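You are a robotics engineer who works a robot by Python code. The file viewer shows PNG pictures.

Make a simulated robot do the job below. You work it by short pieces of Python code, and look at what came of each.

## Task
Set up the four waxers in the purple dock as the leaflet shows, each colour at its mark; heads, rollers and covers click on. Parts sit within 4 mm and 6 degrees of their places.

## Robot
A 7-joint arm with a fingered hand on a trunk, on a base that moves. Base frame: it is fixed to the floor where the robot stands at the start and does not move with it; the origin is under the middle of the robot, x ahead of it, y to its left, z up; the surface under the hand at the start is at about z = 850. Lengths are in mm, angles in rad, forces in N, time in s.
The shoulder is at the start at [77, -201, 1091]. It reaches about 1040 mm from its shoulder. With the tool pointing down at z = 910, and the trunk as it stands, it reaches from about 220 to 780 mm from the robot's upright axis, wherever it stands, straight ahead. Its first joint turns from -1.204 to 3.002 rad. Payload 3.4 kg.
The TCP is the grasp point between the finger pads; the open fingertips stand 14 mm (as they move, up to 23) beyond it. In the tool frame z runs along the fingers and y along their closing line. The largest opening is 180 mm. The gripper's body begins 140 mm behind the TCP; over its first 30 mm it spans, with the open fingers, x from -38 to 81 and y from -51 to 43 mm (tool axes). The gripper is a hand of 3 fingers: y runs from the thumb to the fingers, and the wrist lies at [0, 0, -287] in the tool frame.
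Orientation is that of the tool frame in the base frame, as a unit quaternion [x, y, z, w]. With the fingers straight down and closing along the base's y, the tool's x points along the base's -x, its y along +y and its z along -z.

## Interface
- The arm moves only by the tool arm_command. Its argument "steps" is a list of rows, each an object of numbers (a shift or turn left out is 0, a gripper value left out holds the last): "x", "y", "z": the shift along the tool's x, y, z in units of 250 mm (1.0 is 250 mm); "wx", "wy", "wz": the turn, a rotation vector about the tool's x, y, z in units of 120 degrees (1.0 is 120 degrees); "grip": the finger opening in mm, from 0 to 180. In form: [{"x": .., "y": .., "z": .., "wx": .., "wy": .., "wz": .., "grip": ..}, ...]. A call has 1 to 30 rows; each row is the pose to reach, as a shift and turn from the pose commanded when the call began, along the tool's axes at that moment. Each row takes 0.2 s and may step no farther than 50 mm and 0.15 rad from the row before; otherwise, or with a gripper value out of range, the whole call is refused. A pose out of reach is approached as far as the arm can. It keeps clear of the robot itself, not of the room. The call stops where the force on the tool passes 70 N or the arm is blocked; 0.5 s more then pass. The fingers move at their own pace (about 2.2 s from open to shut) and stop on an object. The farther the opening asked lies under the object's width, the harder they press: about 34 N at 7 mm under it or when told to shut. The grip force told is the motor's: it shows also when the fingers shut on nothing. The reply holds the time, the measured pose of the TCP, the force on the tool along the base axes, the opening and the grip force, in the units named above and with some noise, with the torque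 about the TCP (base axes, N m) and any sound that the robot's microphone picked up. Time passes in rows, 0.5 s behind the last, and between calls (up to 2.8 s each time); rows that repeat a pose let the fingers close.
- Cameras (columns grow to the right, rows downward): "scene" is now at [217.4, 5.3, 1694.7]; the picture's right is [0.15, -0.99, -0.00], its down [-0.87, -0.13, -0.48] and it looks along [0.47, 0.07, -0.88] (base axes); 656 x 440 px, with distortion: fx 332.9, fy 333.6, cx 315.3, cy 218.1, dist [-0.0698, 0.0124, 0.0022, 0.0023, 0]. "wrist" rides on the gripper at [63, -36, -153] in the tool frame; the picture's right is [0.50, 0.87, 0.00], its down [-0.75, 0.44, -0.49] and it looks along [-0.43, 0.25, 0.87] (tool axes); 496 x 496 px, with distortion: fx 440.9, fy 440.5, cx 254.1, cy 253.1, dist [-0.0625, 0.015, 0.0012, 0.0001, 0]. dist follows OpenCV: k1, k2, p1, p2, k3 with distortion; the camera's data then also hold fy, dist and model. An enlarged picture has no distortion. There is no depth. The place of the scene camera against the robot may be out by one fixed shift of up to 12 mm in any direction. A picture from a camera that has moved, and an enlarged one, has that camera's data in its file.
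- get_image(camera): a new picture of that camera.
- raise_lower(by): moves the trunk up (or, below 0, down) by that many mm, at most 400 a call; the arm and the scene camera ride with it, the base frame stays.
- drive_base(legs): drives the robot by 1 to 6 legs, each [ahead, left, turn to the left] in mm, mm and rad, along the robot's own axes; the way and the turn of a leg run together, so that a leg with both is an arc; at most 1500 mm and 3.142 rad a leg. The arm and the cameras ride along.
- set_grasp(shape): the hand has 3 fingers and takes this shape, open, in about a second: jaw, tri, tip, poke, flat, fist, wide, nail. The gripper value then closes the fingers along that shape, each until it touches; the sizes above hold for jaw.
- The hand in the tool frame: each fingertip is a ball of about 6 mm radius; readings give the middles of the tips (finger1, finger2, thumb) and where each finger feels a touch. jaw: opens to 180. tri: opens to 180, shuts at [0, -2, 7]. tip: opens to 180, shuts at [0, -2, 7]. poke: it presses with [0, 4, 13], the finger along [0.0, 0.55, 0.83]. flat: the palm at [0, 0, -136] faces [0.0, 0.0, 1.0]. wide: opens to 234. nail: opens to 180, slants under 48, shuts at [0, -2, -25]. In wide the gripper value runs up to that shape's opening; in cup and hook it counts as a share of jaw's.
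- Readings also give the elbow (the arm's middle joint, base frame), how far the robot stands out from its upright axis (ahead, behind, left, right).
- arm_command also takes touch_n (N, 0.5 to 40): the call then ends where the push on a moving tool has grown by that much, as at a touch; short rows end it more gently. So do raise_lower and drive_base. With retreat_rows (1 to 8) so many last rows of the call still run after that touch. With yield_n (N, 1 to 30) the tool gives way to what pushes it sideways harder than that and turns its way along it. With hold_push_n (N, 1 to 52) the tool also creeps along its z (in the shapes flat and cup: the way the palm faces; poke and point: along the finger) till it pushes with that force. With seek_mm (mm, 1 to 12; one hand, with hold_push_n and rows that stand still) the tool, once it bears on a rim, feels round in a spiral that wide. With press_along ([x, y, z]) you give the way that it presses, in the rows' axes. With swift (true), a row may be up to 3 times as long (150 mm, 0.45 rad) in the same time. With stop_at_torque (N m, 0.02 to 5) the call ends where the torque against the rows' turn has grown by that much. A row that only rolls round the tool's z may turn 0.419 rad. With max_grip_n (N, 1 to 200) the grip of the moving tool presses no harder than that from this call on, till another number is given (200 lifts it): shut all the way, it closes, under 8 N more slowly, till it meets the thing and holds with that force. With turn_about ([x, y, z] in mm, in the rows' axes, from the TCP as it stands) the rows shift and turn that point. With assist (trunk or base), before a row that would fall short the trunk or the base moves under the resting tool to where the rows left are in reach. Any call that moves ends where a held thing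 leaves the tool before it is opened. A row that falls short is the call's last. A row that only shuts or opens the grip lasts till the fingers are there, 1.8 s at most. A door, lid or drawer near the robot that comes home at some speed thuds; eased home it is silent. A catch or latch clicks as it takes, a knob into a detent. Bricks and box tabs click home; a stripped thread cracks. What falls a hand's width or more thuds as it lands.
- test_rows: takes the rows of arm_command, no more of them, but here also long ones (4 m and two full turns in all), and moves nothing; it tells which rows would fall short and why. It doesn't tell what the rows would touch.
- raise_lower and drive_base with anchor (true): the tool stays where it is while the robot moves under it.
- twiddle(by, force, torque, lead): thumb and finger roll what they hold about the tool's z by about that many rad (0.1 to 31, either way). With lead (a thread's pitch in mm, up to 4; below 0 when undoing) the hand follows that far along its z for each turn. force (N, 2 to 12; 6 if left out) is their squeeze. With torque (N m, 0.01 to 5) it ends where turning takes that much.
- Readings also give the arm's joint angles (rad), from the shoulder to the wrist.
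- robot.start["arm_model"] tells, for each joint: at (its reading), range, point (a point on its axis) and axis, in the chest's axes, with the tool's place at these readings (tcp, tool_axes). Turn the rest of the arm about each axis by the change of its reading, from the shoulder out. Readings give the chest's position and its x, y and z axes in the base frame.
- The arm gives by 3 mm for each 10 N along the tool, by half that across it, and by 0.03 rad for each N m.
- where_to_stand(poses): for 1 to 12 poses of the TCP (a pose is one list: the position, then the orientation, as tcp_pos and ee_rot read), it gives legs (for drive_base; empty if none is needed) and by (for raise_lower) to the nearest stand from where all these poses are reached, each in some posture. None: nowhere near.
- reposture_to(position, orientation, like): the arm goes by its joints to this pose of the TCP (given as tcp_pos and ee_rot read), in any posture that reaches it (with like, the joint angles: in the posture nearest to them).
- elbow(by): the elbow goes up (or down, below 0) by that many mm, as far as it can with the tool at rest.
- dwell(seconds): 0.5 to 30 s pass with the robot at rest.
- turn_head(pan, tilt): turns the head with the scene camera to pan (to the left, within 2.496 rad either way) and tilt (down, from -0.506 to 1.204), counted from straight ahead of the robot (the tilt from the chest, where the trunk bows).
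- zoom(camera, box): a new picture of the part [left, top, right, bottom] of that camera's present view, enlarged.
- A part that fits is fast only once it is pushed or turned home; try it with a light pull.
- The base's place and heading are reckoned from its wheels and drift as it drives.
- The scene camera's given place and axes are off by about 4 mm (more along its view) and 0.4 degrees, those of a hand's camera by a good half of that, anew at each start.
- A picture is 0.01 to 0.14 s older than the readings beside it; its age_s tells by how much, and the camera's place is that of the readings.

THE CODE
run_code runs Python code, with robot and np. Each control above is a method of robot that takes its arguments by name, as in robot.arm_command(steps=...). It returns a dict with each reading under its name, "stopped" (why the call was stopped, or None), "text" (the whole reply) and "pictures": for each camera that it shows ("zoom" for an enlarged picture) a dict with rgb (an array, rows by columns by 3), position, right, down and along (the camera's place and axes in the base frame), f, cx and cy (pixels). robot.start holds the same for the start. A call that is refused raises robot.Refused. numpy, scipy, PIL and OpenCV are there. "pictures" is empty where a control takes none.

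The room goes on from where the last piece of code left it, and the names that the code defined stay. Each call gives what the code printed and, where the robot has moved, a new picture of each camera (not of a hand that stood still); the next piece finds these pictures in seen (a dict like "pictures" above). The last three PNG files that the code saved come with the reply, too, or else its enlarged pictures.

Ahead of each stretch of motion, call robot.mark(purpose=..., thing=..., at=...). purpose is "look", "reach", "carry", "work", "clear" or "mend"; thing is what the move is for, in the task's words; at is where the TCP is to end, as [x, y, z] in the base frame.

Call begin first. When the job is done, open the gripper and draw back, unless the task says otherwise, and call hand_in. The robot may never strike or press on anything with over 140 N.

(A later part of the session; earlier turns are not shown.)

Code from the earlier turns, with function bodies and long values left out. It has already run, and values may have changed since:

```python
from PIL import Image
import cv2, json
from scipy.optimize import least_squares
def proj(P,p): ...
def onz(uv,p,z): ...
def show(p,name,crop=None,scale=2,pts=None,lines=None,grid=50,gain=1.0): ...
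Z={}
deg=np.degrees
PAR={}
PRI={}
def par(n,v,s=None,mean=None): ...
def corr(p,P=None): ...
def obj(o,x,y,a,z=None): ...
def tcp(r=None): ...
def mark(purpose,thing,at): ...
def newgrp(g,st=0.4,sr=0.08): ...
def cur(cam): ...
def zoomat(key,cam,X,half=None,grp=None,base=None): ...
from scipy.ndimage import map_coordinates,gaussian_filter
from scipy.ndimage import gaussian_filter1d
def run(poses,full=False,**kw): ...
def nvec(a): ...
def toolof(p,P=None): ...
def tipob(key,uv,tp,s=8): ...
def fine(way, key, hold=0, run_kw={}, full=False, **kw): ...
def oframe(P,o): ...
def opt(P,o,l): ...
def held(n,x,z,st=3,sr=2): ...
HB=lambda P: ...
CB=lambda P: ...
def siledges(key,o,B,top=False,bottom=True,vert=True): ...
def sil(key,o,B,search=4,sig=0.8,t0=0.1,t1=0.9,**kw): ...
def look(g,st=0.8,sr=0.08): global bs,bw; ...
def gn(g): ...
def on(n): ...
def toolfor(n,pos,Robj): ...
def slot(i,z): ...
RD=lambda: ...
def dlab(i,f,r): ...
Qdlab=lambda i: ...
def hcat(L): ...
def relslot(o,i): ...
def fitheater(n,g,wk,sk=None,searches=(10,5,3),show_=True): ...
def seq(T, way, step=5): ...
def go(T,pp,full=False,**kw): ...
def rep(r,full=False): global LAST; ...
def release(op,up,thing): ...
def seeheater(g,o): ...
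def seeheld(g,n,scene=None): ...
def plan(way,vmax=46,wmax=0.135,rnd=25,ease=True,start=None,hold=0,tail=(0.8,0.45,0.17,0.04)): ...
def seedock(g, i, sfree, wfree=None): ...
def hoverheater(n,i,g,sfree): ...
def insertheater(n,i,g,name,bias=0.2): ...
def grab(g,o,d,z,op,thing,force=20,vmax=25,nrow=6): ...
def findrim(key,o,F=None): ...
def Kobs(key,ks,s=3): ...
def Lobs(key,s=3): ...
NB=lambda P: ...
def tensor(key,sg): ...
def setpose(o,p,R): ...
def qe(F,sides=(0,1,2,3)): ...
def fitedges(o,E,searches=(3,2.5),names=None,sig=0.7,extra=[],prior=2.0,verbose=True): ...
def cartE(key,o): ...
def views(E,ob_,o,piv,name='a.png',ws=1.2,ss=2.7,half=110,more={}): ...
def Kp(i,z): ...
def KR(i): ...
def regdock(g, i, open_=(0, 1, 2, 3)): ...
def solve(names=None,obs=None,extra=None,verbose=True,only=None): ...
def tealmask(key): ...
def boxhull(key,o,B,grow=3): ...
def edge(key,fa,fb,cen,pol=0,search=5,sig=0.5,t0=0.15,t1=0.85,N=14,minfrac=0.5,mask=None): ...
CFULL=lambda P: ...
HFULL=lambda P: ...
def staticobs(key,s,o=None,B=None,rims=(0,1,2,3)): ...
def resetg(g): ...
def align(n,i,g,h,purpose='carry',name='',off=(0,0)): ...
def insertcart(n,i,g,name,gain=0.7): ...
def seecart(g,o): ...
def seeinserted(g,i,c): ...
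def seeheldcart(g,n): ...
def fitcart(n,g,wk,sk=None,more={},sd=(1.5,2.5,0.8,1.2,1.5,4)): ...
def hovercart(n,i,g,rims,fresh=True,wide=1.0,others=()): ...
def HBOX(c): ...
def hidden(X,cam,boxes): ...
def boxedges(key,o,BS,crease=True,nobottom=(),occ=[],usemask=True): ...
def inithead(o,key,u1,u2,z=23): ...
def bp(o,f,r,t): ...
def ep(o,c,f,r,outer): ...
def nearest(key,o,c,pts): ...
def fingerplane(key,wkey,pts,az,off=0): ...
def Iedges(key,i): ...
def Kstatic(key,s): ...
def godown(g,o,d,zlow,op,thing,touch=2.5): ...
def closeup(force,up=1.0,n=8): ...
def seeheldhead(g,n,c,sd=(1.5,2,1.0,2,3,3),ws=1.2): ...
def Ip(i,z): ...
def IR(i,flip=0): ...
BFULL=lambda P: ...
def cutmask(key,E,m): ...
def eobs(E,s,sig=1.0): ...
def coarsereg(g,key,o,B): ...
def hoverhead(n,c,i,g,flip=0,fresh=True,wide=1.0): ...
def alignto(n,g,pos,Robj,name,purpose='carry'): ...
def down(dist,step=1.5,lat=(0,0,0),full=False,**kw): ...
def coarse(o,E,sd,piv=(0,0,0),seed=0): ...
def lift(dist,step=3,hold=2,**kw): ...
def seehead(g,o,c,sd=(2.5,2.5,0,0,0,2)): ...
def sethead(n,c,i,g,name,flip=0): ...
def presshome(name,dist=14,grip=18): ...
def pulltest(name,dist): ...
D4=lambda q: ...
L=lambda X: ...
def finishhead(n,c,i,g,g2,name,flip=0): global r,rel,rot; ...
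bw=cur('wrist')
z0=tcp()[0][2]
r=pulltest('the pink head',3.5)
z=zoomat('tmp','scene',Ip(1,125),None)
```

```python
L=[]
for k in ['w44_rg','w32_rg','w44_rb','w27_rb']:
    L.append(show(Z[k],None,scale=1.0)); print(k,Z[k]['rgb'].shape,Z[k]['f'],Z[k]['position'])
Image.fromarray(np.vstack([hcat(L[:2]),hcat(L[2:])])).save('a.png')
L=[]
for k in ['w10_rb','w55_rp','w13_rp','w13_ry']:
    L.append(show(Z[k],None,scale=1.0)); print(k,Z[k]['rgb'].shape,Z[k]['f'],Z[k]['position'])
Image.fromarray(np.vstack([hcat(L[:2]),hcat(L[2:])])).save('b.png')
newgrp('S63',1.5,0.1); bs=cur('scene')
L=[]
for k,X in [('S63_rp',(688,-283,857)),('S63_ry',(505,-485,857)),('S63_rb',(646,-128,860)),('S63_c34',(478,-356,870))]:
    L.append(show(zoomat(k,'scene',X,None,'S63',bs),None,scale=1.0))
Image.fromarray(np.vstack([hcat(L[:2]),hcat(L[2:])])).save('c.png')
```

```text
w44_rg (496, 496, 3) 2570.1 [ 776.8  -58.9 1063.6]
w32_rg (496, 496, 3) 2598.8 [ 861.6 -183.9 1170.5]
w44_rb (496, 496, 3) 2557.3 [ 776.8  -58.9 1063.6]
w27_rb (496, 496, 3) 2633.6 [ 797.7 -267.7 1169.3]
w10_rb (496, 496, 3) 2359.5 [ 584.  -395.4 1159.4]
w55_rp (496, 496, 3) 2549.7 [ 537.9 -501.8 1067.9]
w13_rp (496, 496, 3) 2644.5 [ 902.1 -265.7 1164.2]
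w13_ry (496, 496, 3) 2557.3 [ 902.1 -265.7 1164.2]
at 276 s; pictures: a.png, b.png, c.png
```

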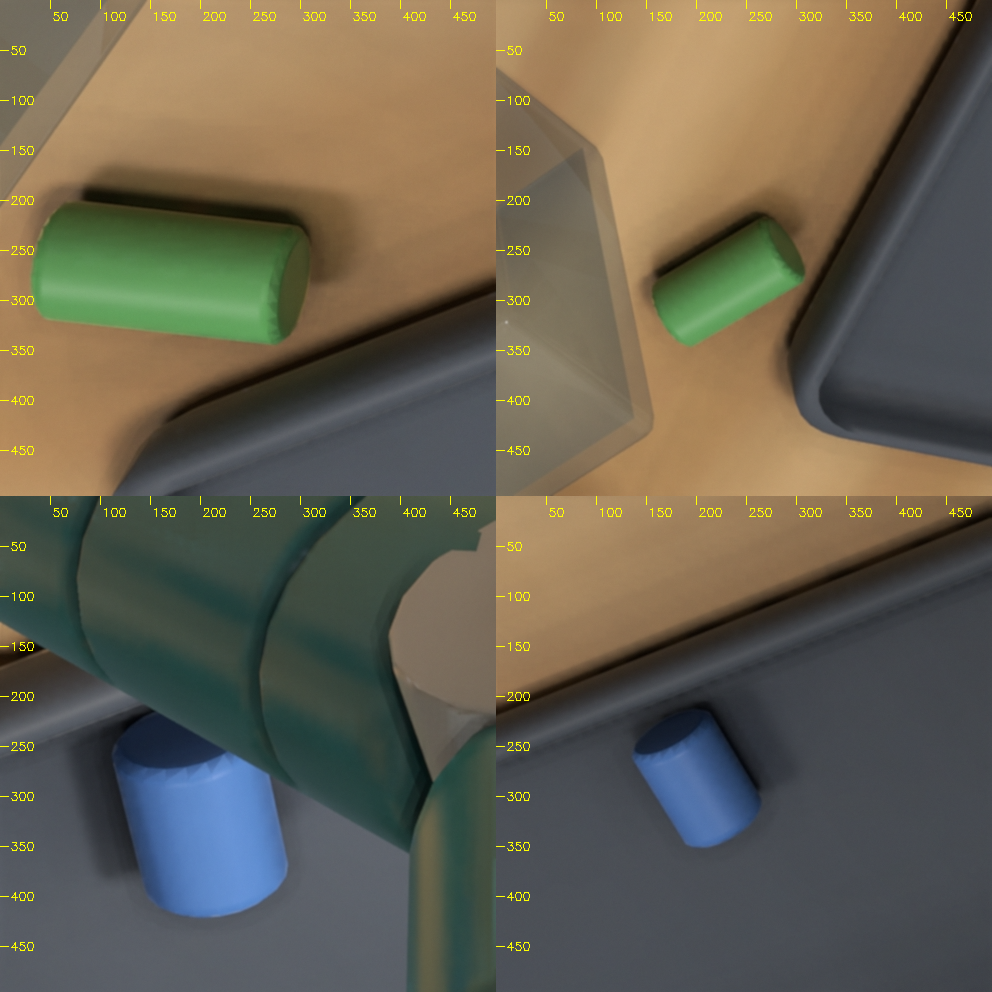

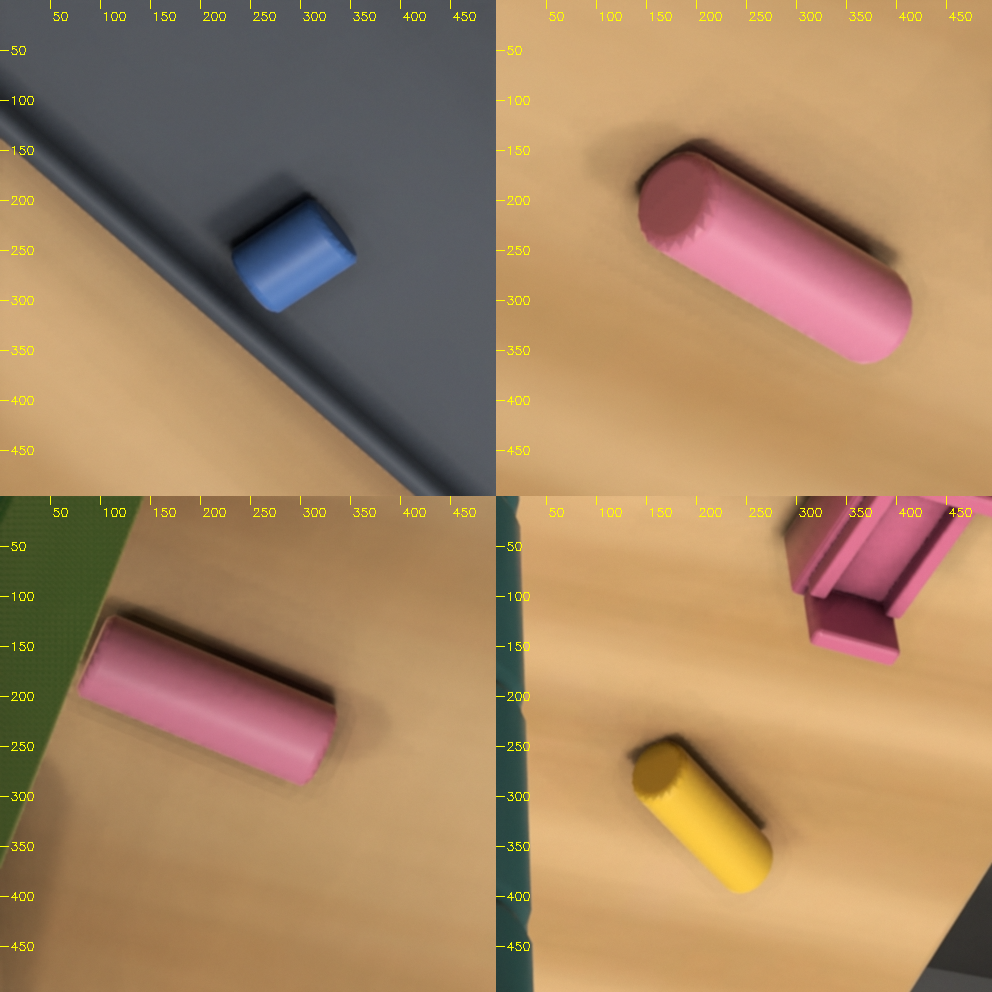

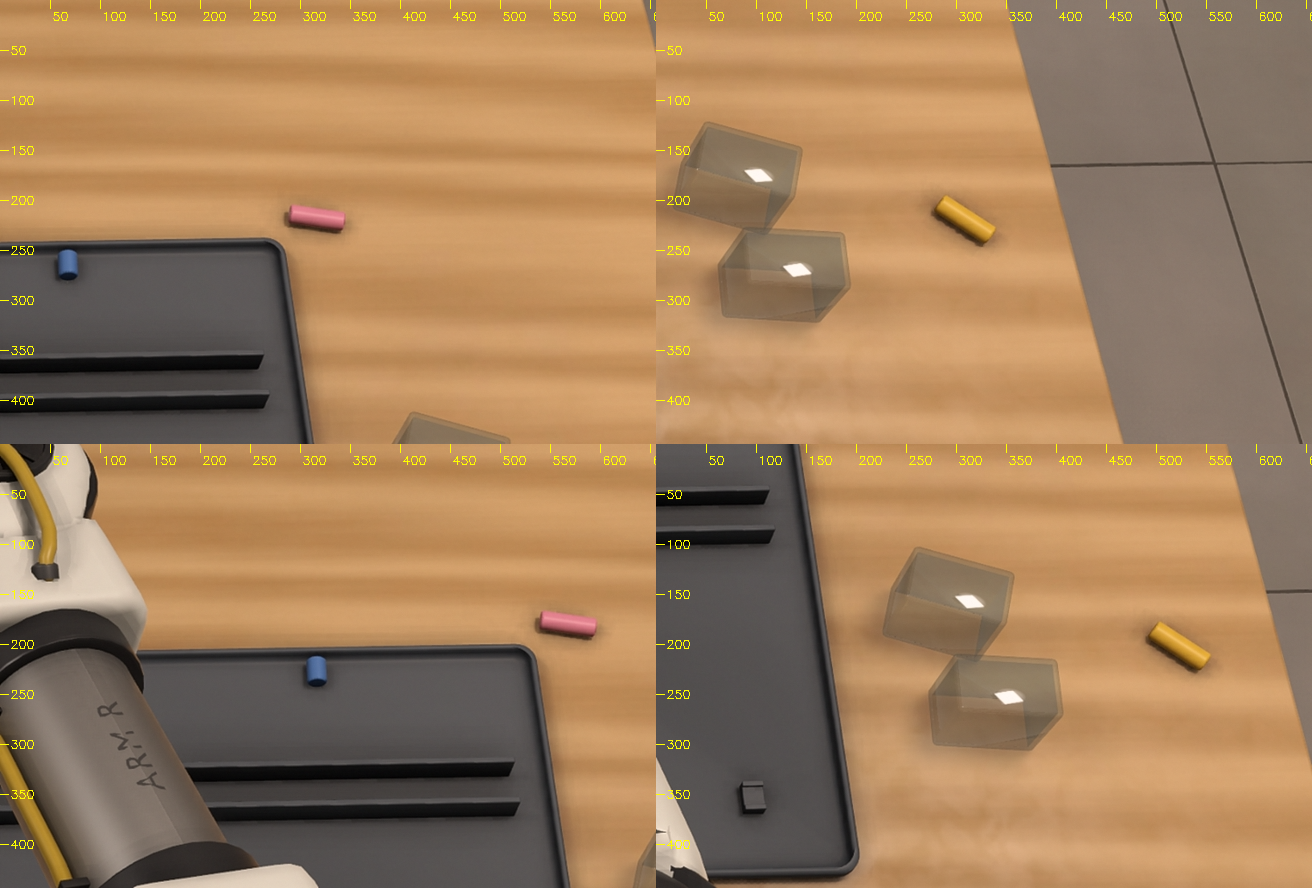

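```python
from scipy.spatial import ConvexHull
from scipy.ndimage import gaussian_filter
par('rR',5.5,1); 
for c,l in zip('ypgb',(34,34,24,16)): par('rL'+c,l,2)
_th=np.linspace(0,2*np.pi,48,endpoint=False)
def rollpts(P,o,c,ch=0.7):
    r=P['rR']; l=P['rL'+(c if c!='y' else 'p')]/2; p,R=oframe(P,o)
    X=np.concatenate([np.c_[rr*np.cos(_th),np.full(48,y),rr*np.sin(_th)] for rr,y in ((r,l-ch),(r,ch-l),(r-ch,l),(r-ch,-l))])
    return X@R.T+p
def like(key,c):
    ck=('like',key,c,id(Z[key]['rgb']))
    if ck in _lk: return _lk[ck]
    im=gaussian_filter(Z[key]['rgb'].astype(float),(1,1,0))+6; R_,G_,B_=[np.log(im[...,i]) for i in range(3)]
    v={'g':G_-R_,'b':B_-R_,'p':(R_+B_)/2-G_+0.3*(B_-G_),'y':(R_+G_)/2-B_}[c]; _lk[ck]=v; return v
_lk={}
def contour(key,X,c,search,mask=None,n=70,minc=None,img=None):
    uv=proj(X,corr(Z[key])); h=uv[ConvexHull(uv).vertices]; d=np.roll(h,-1,0)-h; l=np.linalg.norm(d,axis=1); S=np.r_[0,np.cumsum(l)]
    v=like(key,c) if img is None else img; H,Wd=v.shape; out=[]; ts=np.arange(-search-2,search+2.01,0.25)
    for s in np.linspace(0,S[-1],n,endpoint=False):
        j=np.searchsorted(S,s,'right')-1; q=h[j]+d[j]*(s-S[j])/l[j]; nn=np.array([d[j,1],-d[j,0]])/l[j]; t=np.array([-nn[1],nn[0]])
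        pts=q+ts[:,None]*nn
        if pts.min()<2 or pts[:,0].max()>Wd-3 or pts[:,1].max()>H-3: continue
        pr=np.mean([map_coordinates(v,(pts+k*t).T[::-1],order=1) for k in (-1.5,0,1.5)],0); g=-np.gradient(gaussian_filter1d(pr,4),0.25); k=8+np.argmax(g[8:-8])
        if k in (8,len(g)-9): continue
        u=q+ts[k]*nn
        if mask is not None and any(mask[int(round(min(max(w[1],0),H-1))),int(round(min(max(w[0],0),Wd-1)))] for w in (u,u+3*nn,q)): continue
        out.append((u,nn,g[k]))
    if not out: return np.zeros((0,2)),np.zeros((0,2))
    gm=np.percentile([o[2] for o in out],70); out=[o for o in out if o[2]>0.3*gm]
    return np.array([o[0] for o in out]),np.array([o[1] for o in out])
def solve2(names,fn,verbose=True,only=None):
    names=list(dict.fromkeys(names))
    def f(x):
        P=dict(PAR); P.update(zip(names,x)); r=fn(P)
        return np.r_[np.sign(r)*np.sqrt(4*np.log1p(r*r/4)),[(P[n]-PRI[n][0])/PRI[n][1] for n in names if n in PRI]]
    def jac(x):
        f0=f(x); return np.stack([(f(x+1e-3*e)-f0)/1e-3 for e in np.eye(len(x))],1)
    s=least_squares(f,np.array([PAR[n] for n in names]),jac=jac,x_scale='jac',max_nfev=25,ftol=1e-5); PAR.update(zip(names,map(float,s.x)))
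    sd=np.sqrt(np.diag(np.linalg.inv(s.jac.T@s.jac+1e-6*np.eye(len(names)))))
    if verbose: r=fn(PAR); print('n',len(r),'rms %.2f'%np.sqrt((r**2).mean()),' '.join('%s=%.2f(%.2f)'%(n,PAR[n],e) for n,e in zip(names,sd) if only is None or n.startswith(only)))
def silres(P,key,X,U,N,sig): return ((proj(X,corr(Z[key],P))@N.T).max(0)-(U*N).sum(1))/sig if len(U) else np.zeros(0)
def silshow(key,X,U=None,scale=1.0,half=None):
    uv=proj(X,corr(Z[key])); h=uv[ConvexHull(uv).vertices]; m=uv.mean(0)
    return show(Z[key],None,scale=scale,lines=list(zip(h,np.roll(h,-1,0))),pts=None if U is None else U[::2],crop=None if half is None else (m[0]-half,m[1]-half,m[0]+half,m[1]+half))
def blob(key,c,near=None,thr=None):
    v=like(key,c); m=~tealmask(key) if key[0]=='w' else np.ones(v.shape,bool)
    thr={'g':0.1,'b':0.45,'p':0.12,'y':0.85}[c] if thr is None else thr
    n,lab,st,ce=cv2.connectedComponentsWithStats(((v>thr)&m).astype(np.uint8)); near=np.array(v.shape[::-1])/2 if near is None else near
    j=min([j for j in range(1,n) if st[j,4]>150],key=lambda j:np.linalg.norm(ce[j]-near)); yy,xx=np.where(lab==j); return np.c_[xx,yy].astype(float)
for k,c,z in [('w44_rg','g',857.5),('w32_rg','g',857.5),('w27_rb','b',862),('w10_rb','b',862),('S63_rb','b',862),('w55_rp','p',857.5),('w13_rp','p',857.5),('S63_rp','p',857.5),('w13_ry','y',857.5),('S63_ry','y',857.5)]:
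    try:
        B=onz(blob(k,c),corr(Z[k]),z)[:,:2]; m=B.mean(0); w,V=np.linalg.eigh(np.cov(B.T)); print(k,Z[k].get('grp'),Z[k].get('stand'),m,'axis',deg(np.arctan2(V[1,1],V[0,1]))%180,np.sqrt(12*w))
    except Exception as e: print(k,e)
print(PAR['zt'])
```

```text
w44_rg w44 0 [657.28 102.87] axis 67.87008164148175 [14.78 25.  ]
w32_rg w32 0 [656.63 101.31] axis 69.88760026884086 [15.32 26.07]
w27_rb w27 0 [ 643.52 -120.46] axis 172.75097971558876 [12.89 19.16]
w10_rb w10 0 [ 641.54 -123.24] axis 41.3284442385505 [15.19 17.65]
S63_rb S63 0 [ 641.9  -120.62] axis 0.6021478328246985 [10.79 19.65]
w55_rp w55 0 [ 688.51 -277.22] axis 81.15431558348475 [12.66 42.56]
w13_rp w13 0 [ 692.02 -276.08] axis 84.31731081941442 [13.63 34.08]
S63_rp S63 0 [ 689.72 -277.08] axis 85.04823294799014 [13.61 34.01]
w13_ry w13 0 [ 507.43 -475.85] axis 50.29139755279297 [13.82 43.34]
S63_ry S63 0 [ 503.58 -477.22] axis 55.67864505916117 [14.79 34.18]
852.0339211493822
at 276 s; pictures: none, as the robot has not moved
```

```python
def fitroll(o,c,keys,searches=(12,6,3),names=None,verbose=True,free=()):
    n=o.split('@')[0]; names=(on(n) if names is None else names)+list(free)
    for s in searches:
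        C={k:contour(k,rollpts(PAR,o,c),c,s*(1 if k[0]=='w' else 0.6),tealmask(k) if k[0]=='w' else None) for k in keys}
        fn=lambda P:np.concatenate([silres(P,k,rollpts(P,o,c),*C[k],1.5 if k[0]=='w' else 1.0) for k in keys])
        solve2(names,fn,verbose and s==searches[-1],only=(n,'r'))
    return C
for o,x,y,a,z in [('Rg',657,102,159,5.5),('Rb',642,-121,88,10),('Rp',690,-277,174,5.5),('Ry',505,-476,144,5.5)]:
    obj(o,x,y,a,z); PRI[o+'_z']=(z,0.3)
sets={'g':['w44_rg','w32_rg'],'b':['w27_rb','w10_rb','S63_rb'],'p':['w55_rp','w13_rp','S63_rp'],'y':['w13_ry','S63_ry']}
L=[]
for c,ks in sets.items():
    o='R'+c
    for k in ks:
        # own small shift for each picture
        g='r'+k; old=Z[k].get('grp'); newgrp(g,1.5,0.01)
        if 'grp0' not in Z[k]: Z[k]['grp0']=old
        for a,b in zip(gn(g),gn(Z[k]['grp0'])): PAR[a]=PAR.get(b,0); PRI[a]=(PAR[a],PRI[a][1])
        Z[k]['grp']=g
    C=fitroll(o,c,ks,searches=(25,12,6,3),free=['rR','rL'+(c if c!='y' else 'p')]+sum([gn('r'+k)[:2] for k in ks],[]))
    print([[round(PAR[n],1) for n in gn('r'+k)[:2]] for k in ks])
    L+=[cv2.resize(silshow(k,rollpts(PAR,o,c),C[k][0],1.0,half=150 if k[0]=='w' else 50),(300,300)) for k in ks]
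Image.fromarray(np.vstack([hcat(L[:5]),hcat(L[5:])])).save('a.png')
```

```text
n 120 rms 0.37 Rg_x=657.04(1.08) Rg_y=101.37(1.09) Rg_z=5.51(0.30) Rg_a=152.35(0.47) rR=5.70(0.07) rLg=23.74(0.10)
[[-0.1, -0.5], [0.3, 0.6]]
n 206 rms 0.47 Rb_x=642.47(0.87) Rb_y=-121.47(0.88) Rb_z=9.90(0.29) Rb_a=94.42(0.53) rR=6.13(0.05) rLb=15.53(0.08)
[[-1.1, -0.9], [1.0, 1.9], [0.2, -0.8]]
n 197 rms 0.68 Rp_x=690.41(0.87) Rp_y=-276.66(0.87) Rp_z=5.43(0.28) Rp_a=174.07(0.23) rR=5.79(0.05) rLp=33.75(0.10)
[[1.9, 0.5], [-1.9, -0.7], [0.6, 0.4]]
n 133 rms 0.73 Ry_x=505.60(1.07) Ry_y=-476.79(1.08) Ry_z=5.37(0.29) Ry_a=146.51(0.39) rR=6.05(0.09) rLp=33.15(0.21)
[[-1.7, -0.6], [1.7, 0.6]]
at 276 s; pictures: a.png
```

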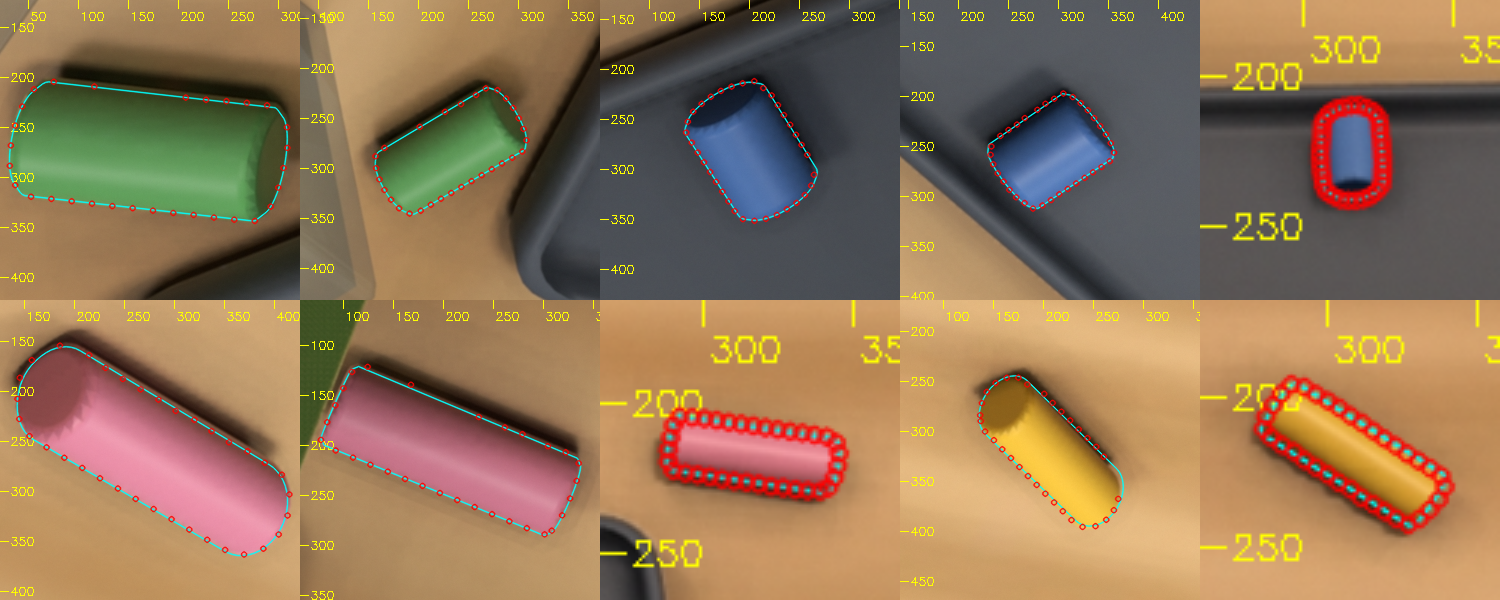

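```python
PAR['rR']=6.0; PAR['rLp']=34; PAR['rLg']=24; PAR['rLb']=16
for o in ('Rg','Rp','Ry'): PAR[o+'_z']=6; PRI[o+'_z']=(6,0.3)
PAR['Rb_z']=10.5; PRI['Rb_z']=(10.5,0.5)
def ortho(key,cen,half,z,s=5):
    c=corr(Z[key]); n=int(2*half*s); u=(np.arange(n)-n/2+0.5)/s
    X=np.stack([np.broadcast_to(cen[0]-u[:,None],(n,n)),np.broadcast_to(cen[1]-u[None,:],(n,n)),np.full((n,n),z)],-1).reshape(-1,3)
    uv=proj(X,c).astype(np.float32).reshape(n,n,2); im=cv2.remap(np.ascontiguousarray(Z[key]['rgb']),uv[...,0],uv[...,1],cv2.INTER_CUBIC)
    for v in range(int(np.ceil((cen[0]-half)/10))*10,int(cen[0]+half),10):
        a=int(round((cen[0]-v)*s+n/2)); cv2.line(im,(0,a),(8,a),(255,255,0),1); cv2.putText(im,str(v),(10,a+4),0,0.35,(255,255,0),1)
    for v in range(int(np.ceil((cen[1]-half)/10))*10,int(cen[1]+half),10):
        a=int(round((cen[1]-v)*s+n/2)); cv2.line(im,(a,0),(a,8),(255,255,0),1); cv2.putText(im,str(v),(a-12,20),0,0.35,(255,255,0),1)
    return im
Image.fromarray(hcat([ortho('S63_rp',(680,-265),45,857),ortho('w27_rb',(645,-121),45,859),ortho('w32_rg',(660,100),45,857)])).save('a.png')
print({k:round(PAR[k],2) for k in ['bT','bW','bH','eW','eT','eH','rO','rT','rH','Ly','Lp','Lg','Lb','cH','eR'] if k in PAR})
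print([k for k in Z if k.startswith('w') and not k[1:].isdigit()][-60:])
```

```text
{'bT': 19.64, 'bW': 43.59, 'bH': 12.91, 'eW': 15.6, 'eT': 3.6, 'eH': 22.59, 'rO': 17.15, 'rT': 2.66, 'rH': 15.6, 'Ly': 35.45, 'Lp': 35.45, 'Lg': 25.6, 'Lb': 17.56, 'cH': 118.61, 'eR': 0.6}
['w27_C', 'w27_rb', 'w27_cov', 'w28_G', 'w29_D', 'w29_G', 'w30_D', 'w30_G', 'w31_D', 'w31_G', 'w32_C', 'w32_hb', 'w32_rg', 'w32_c1', 'w33_G', 'w34_D', 'w34_G', 'w35_D', 'w35_G', 'w36_B', 'w38_G', 'w39_D', 'w39_G', 'w40_D', 'w40_G', 'w41_D', 'w41_G', 'w42_D', 'w42_G', 'w44_B', 'w44_rg', 'w44_rb', 'w45_G', 'w46_D', 'w46_G', 'w47_D', 'w47_G', 'w49_B', 'w50_G', 'w51_B', 'w52_G', 'w53_D', 'w53_G', 'w54_D', 'w54_G', 'w55_B', 'w55_rp', 'w56_G', 'w57_D', 'w57_G', 'w58_D', 'w58_G', 'w59_D', 'w59_G', 'w60_D', 'w60_G', 'w61_D', 'w61_G', 'w62_D', 'w62_G']
at 276 s; pictures: a.png
```

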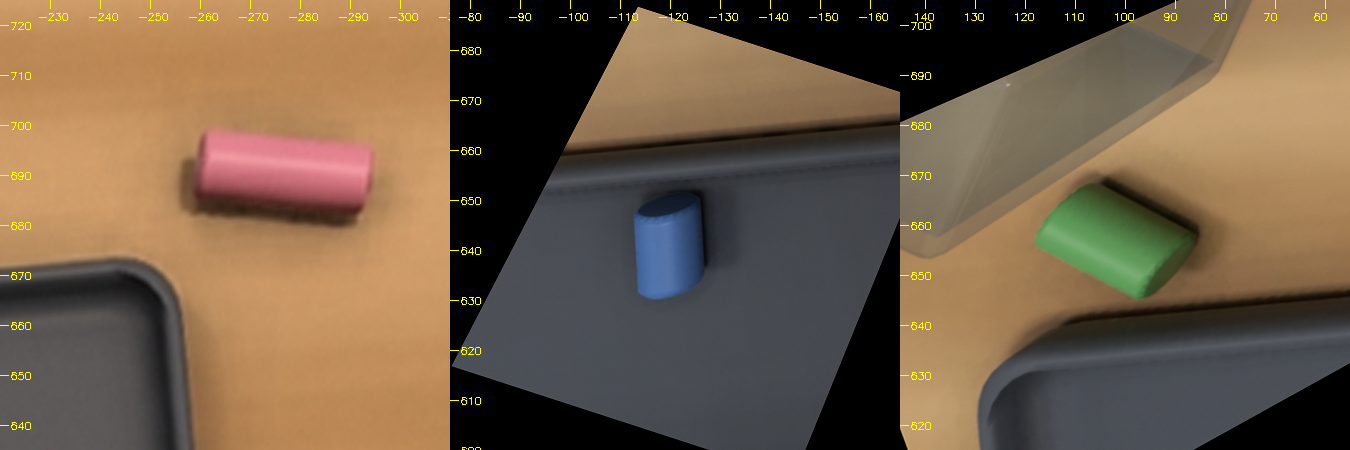

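```python
r=release(46,45,'the pink head')
p0,R0=tcp()
q=np.array([PAR['Rp_x'],PAR['Rp_y'],0])+4*nvec(354)
mark('reach','pink roller',[q[0],q[1],866])
pp=plan([(p0+[0,0,50],None,46),((520,230,1075),225,40),((620,-90,1030),305,34),((q[0],q[1],950),354,34),((q[0],q[1],905),354,34)],rnd=40)
print(len(pp))
r=run(pp)
look('w64'); k='w64_R'; zoomat(k,'wrist',opt(PAR,'Rp',[0,0,0]),75,'w64',bw)
B=onz(blob(k,'p'),corr(Z[k]),858); print(B.mean(0))
Image.fromarray(silshow(k,rollpts(PAR,'Rp','p'),None,1.5)).save('a.png')
```

```text
t 277.2 p [ 459.   452.4 1008.1] yaw 172.61 lean [2.01 7.41] F [-0.5, 0.6, 0.7] T [-0.01, 0.02, 0.04] grip 47.7 0.1 stop  {'mean force': [-0.07, -0.14, -0.44]}
   tips [[24.3, 15.2, 7.1], [-24.9, 14.9, 7.4], [-0.1, -30.4, 6.1]] q [ 1.23  0.68 -1.04  1.29 -1.96  1.65  1.68]
29
t 284.3 p [ 696.4 -276.2  901.6] yaw 354.00 lean [-0.24  0.09] F [0.0, 0.2, 0.4] T [0.02, -0.02, -0.02] grip 33.9 0.0 stop  
   tips [[20.1, 12.2, 6.9], [-21.3, 12.2, 7.4], [0.2, -22.8, 7.1]] q [ 1.2   1.98 -1.84  1.26 -1.21  1.04 -2.82]
   err [ 2.01  0.88 -3.4 ] [ 0.09  0.24 -0.  ]
cam-derived tcp [ 695.14 -276.23  900.81] yaw 354.13 lean [-0.09  0.13] minus reading [-1.26 -0.03 -0.79]
[ 688.05 -274.58  858.  ]
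at 284 s; pictures: scene, wrist, a.png
```

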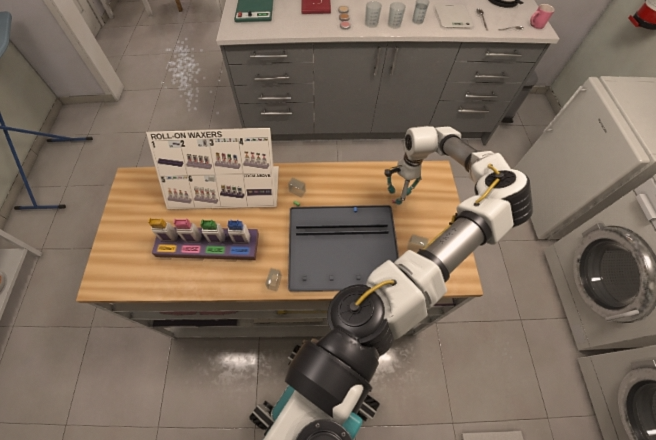

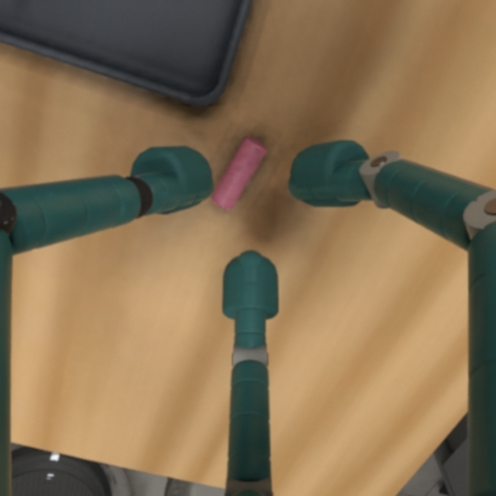

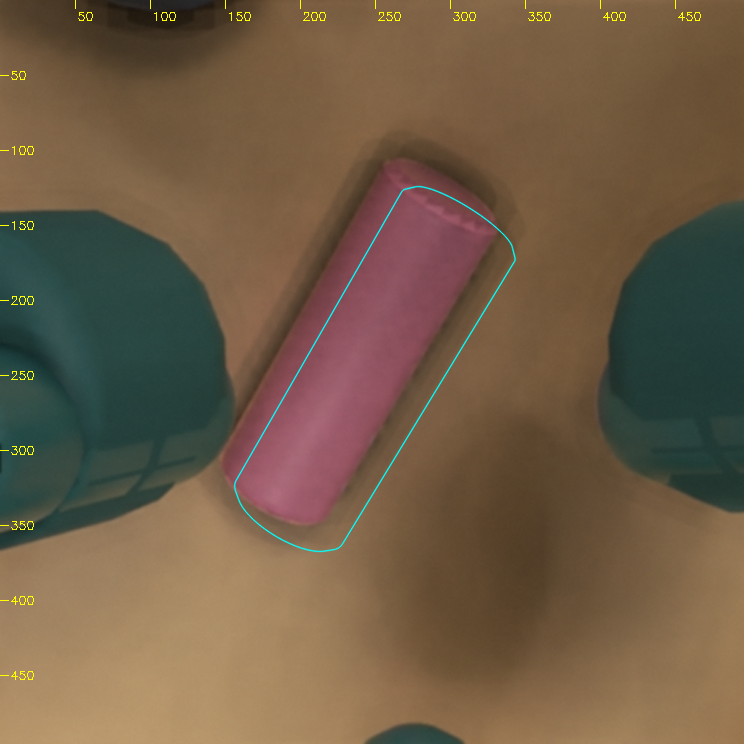

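```python
PAR['Rp_a']=354.07
def seeroll(g,o,c,fresh=True,half=75,scale=1.3,thr=None):
    k=g+'_R'
    if fresh: look(g); zoomat(k,'wrist',opt(PAR,o,[0,0,0]),half,g,bw)
    B=onz(blob(k,c,thr=thr),corr(Z[k]),opt(PAR,o,[0,0,0])[2]).mean(0); PAR[o+'_x'],PAR[o+'_y']=B[:2]
    for n in ('x','y','a'): PRI.pop(o+'_'+n,None)
    PRI[o+'_z']=(PAR[o+'_z'],1.5)
    C=fitroll(o,c,[k],searches=(20,10,4)); Image.fromarray(silshow(k,rollpts(PAR,o,c),C[k][0],scale)).save('a.png')
seeroll('w64','Rp','p',fresh=False)
newgrp('S64',1.5,0.1)
L=[]
for k,X in [('S64_h',tcp()[0]),('S64_K01',(Kp(0,120)+Kp(1,120))/2),('S64_K23',(Kp(2,120)+Kp(3,120))/2),('S64_rg',(680,95,860))]:
    L.append(show(zoomat(k,'scene',X,None,'S64',bs),None,scale=1.0))
zoomat('S64_c2','scene',(353,140,870),None,'S64',bs)
Image.fromarray(np.vstack([hcat(L[:2]),hcat(L[2:])])).save('c.png')
z=zoomat('w64_F','wrist',tcp()[0]-[0,0,10],125,'w64',bw); show(z,'b.png',scale=2,gain=1.5)
```

```text
n 69 rms 0.48 Rp_x=688.24(0.06) Rp_y=-275.50(0.17) Rp_z=3.79(0.50) Rp_a=354.08(0.12)
at 284 s; pictures: a.png, c.png, b.png
```

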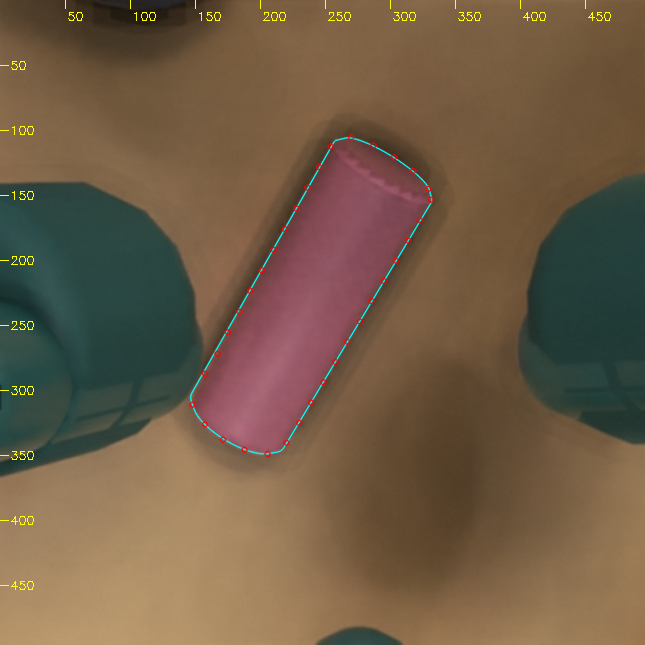

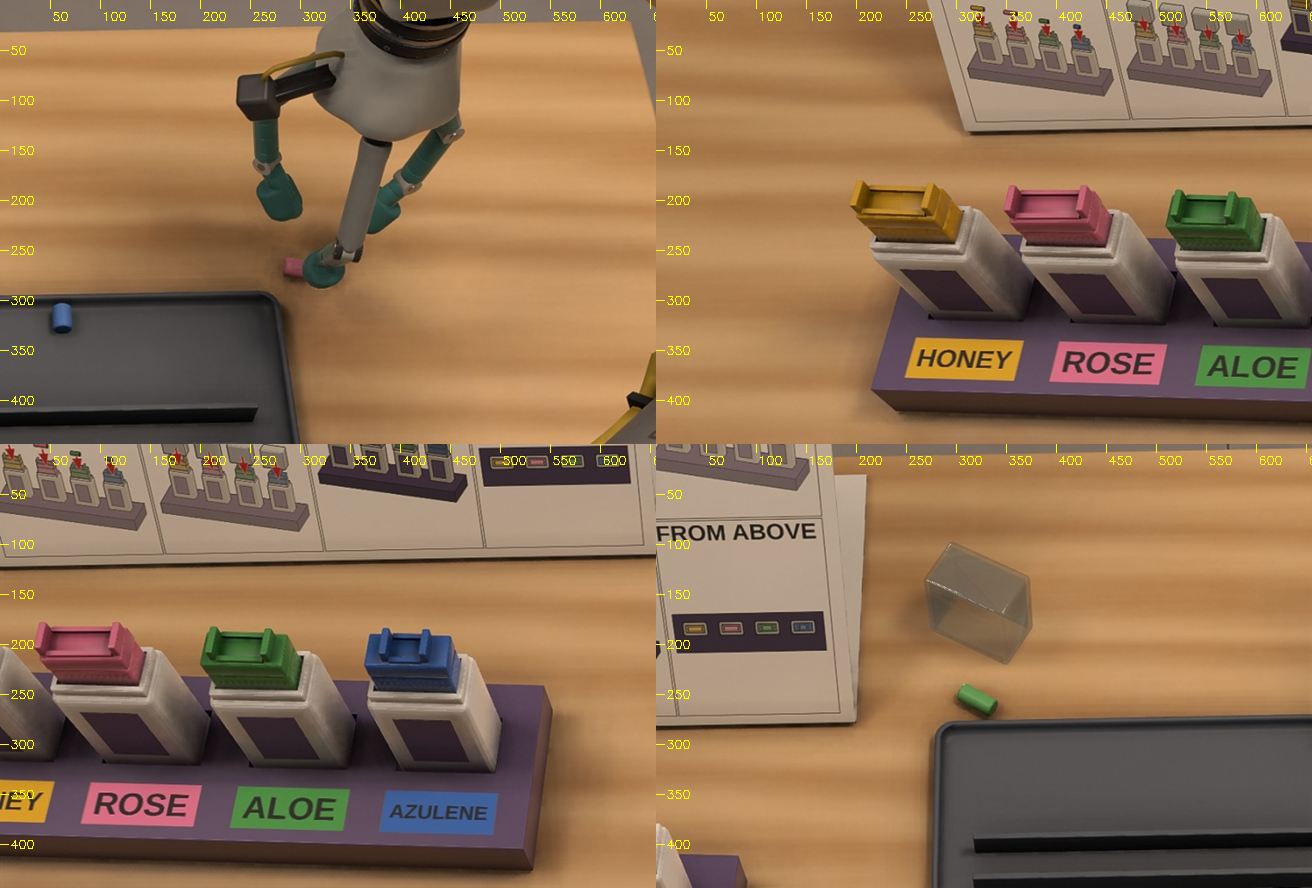

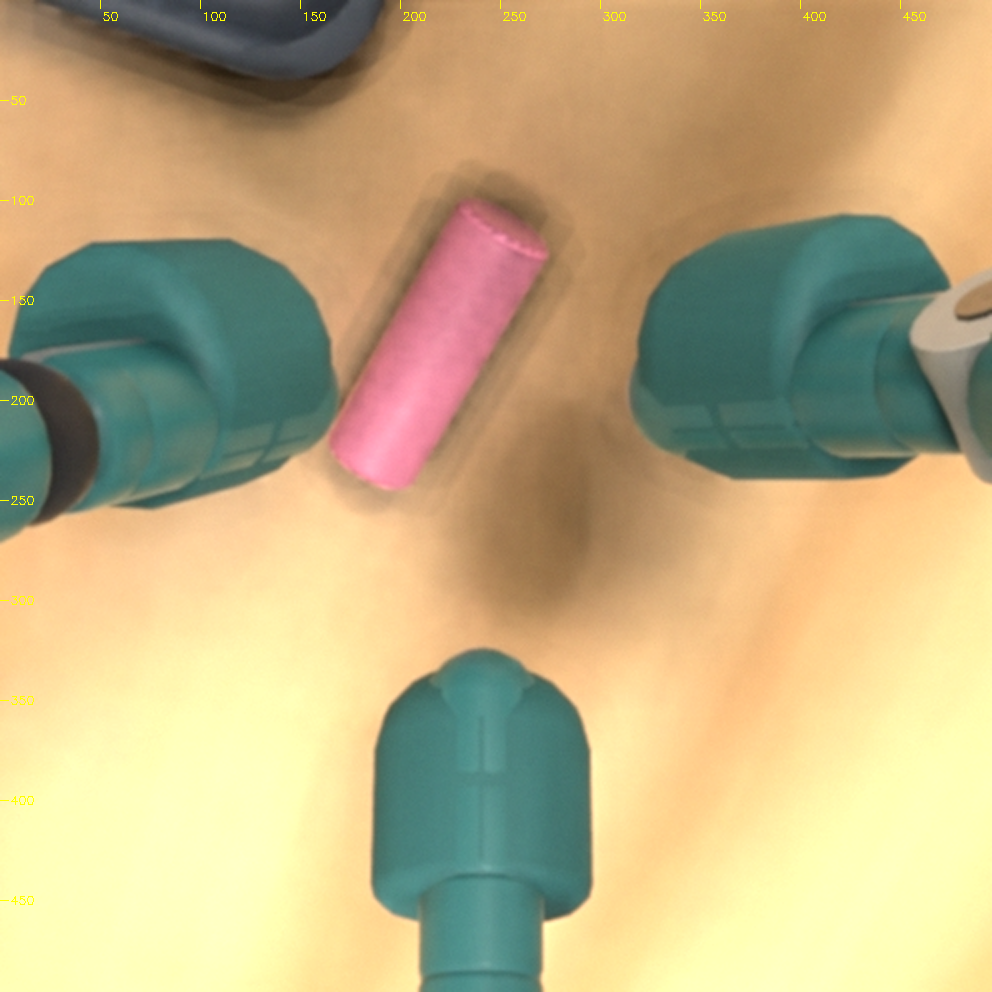

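```python
PAR['Rp_y']=-275.1; PAR['Rp_z']=6
r=godown('w64','Rp',3.5,862,34,'pink roller')
if r['stopped']:
    r=closeup(7,up=2.0,n=7)
look('w65'); z=zoomat('w65_G','wrist',tcp()[0]-[0,0,7],70,'w65',bw); show(z,'a.png',scale=1.5,gain=1.3)
```

```text
t 287.3 p [ 693.4 -274.4  865.1] yaw 354.00 lean [-0.24  0.09] F [-0.8, -0.2, -0.6] T [0.02, 0.0, -0.02] grip 33.9 0.0 stop stopped in row 11: the force on the tool changed by as much as was asked; the commanded pose now lies on the r 
   tips [[20.1, 12.2, 6.9], [-21.3, 12.2, 7.4], [0.2, -22.8, 7.1]] q [ 1.22  1.93 -1.95  1.24 -1.16  0.95 -2.84]
   err [0.41 1.04 2.31]
t 289.2 p [ 692.1 -274.7  865.7] yaw 354.00 lean [-0.24  0.09] F [-0.3, 1.0, 0.3] T [0.0, 0.0, 0.02] grip 6.6 6.9 stop  {'mean force': [0.02, -0.29, 0.52], 'touch': [None, None, [0.0, -10.4, 8.7]]}
   tips [[4.7, 4.2, 7.1], [-3.8, 2.6, 7.8], [0.2, -14.2, 7.8]] q [ 1.22  1.93 -1.95  1.24 -1.16  0.95 -2.83]
cam-derived tcp [ 692.25 -275.5   865.62] yaw 354.13 lean [-0.27  0.21] minus reading [ 0.15 -0.8  -0.08]
at 289 s; pictures: scene, wrist, a.png
```

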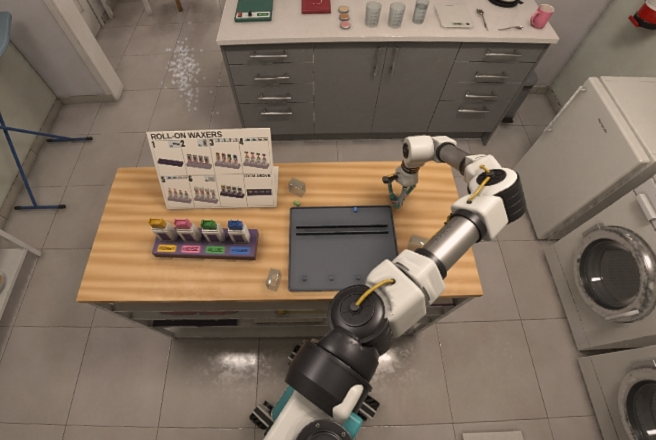

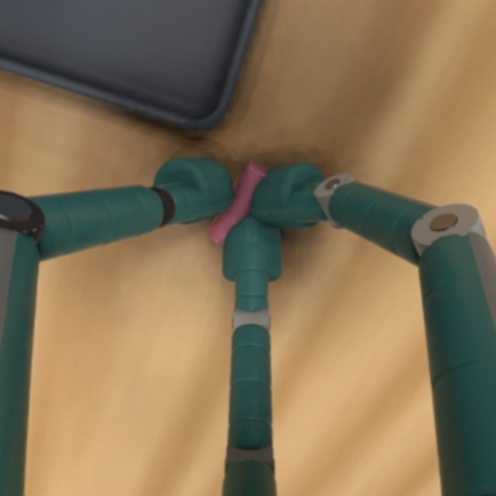

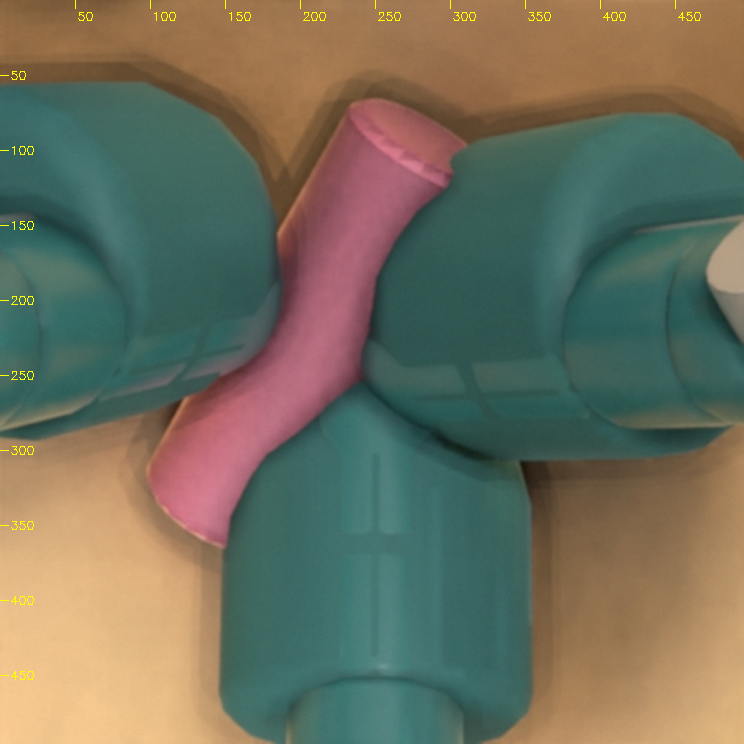

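```python
held('Q1',-4,-7,4,4)
def seeheldroll(g,n,c,fresh=True,scale=1.3,searches=(20,10,4),show_=True):
    k=g+'_G'; o=n+'@'+g
    if fresh: look(g); zoomat(k,'wrist',opt(PAR,o,[0,0,0]),70,g,bw)
    PAR[n+'_ry']=0; nm=[n+'_'+s for s in ('x','y','z','a','rx')]
    C=fitroll(o,c,[k],searches=searches,names=nm)
    if show_: Image.fromarray(silshow(k,rollpts(PAR,o,c),C[k][0],scale)).save('a.png')
    print('centre',oframe(PAR,o)[0])
PAR['rR']=5.95; PAR['rLp']=33.8
seeheldroll('w65','Q1','p',fresh=False)
z=zoomat('tmp','scene',tcp()[0],None,None,bs); show(z,'b.png',crop=(200,120,450,320),scale=4)
```

```text
n 28 rms 0.75 Q1_x=-5.17(0.13) Q1_y=0.69(0.21) Q1_z=-9.05(0.63) Q1_a=0.88(0.69) Q1_rx=-1.71(1.61)
centre [ 687.13 -274.25  856.6 ]
at 289 s; pictures: a.png, b.png
```

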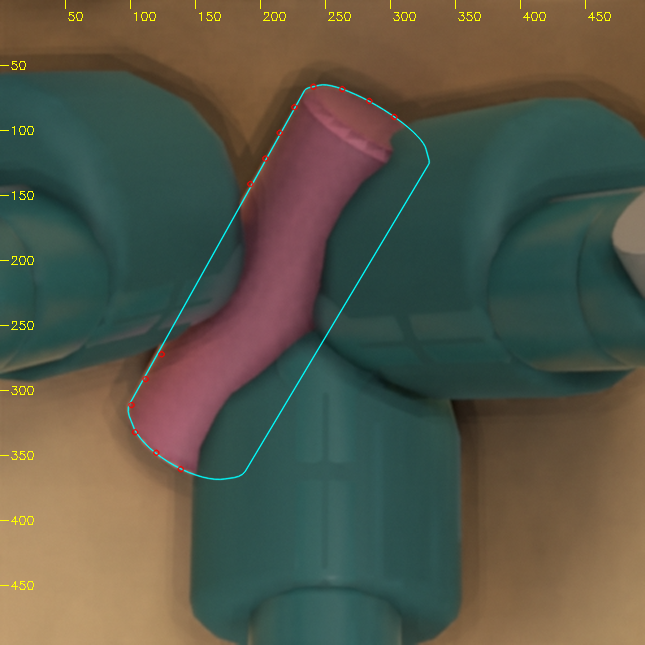

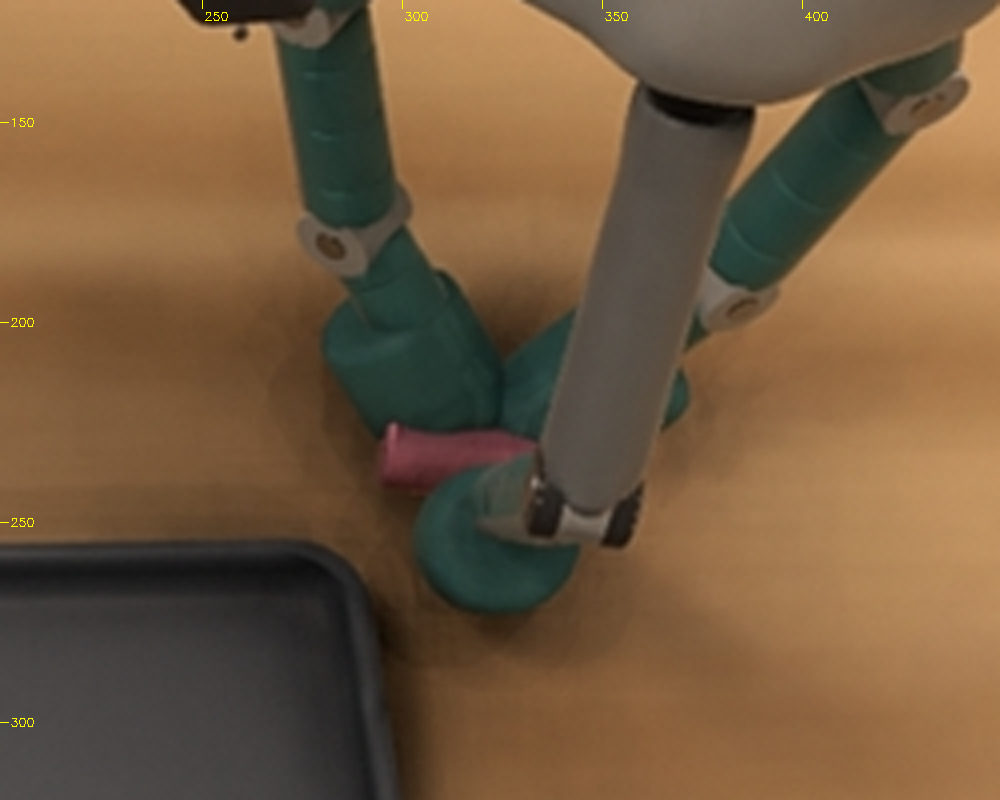

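```python
mark('carry','pink roller',Ip(1,118.6+18.9+9))
T=tcp(); r=go(T,seq(T,[(T[0]+[0,0,6],None,2),(T[0]+[0,0,14],None,4)]))
seeheldroll('w66','Q1','p',searches=(12,6,4))
```

```text
t 290.6 p [ 692.6 -275.8  881. ] yaw 354.00 lean [-0.24  0.09] F [1.4, 0.3, -0.4] T [-0.01, 0.01, 0.01] grip 6.8 7.1 stop  {'touch': [None, None, [0.2, -10.2, 8.2]]}
   tips [[4.7, 4.2, 7.1], [-3.1, 3.3, 8.1], [0.2, -14.2, 7.8]] q [ 1.2   1.96 -1.9   1.26 -1.18  0.98 -2.82]
   err [ 0.5 -1.1  1.3]
cam-derived tcp [ 692.28 -275.74  881.79] yaw 354.04 lean [-0.07  0.07] minus reading [-0.32  0.06  0.79]
n 27 rms 0.51 Q1_x=-4.75(0.15) Q1_y=0.78(0.21) Q1_z=-8.78(0.69) Q1_a=0.76(0.61) Q1_rx=-1.92(2.65)
centre [ 687.63 -274.46  873.02]
at 291 s; pictures: scene, wrist, a.png
```

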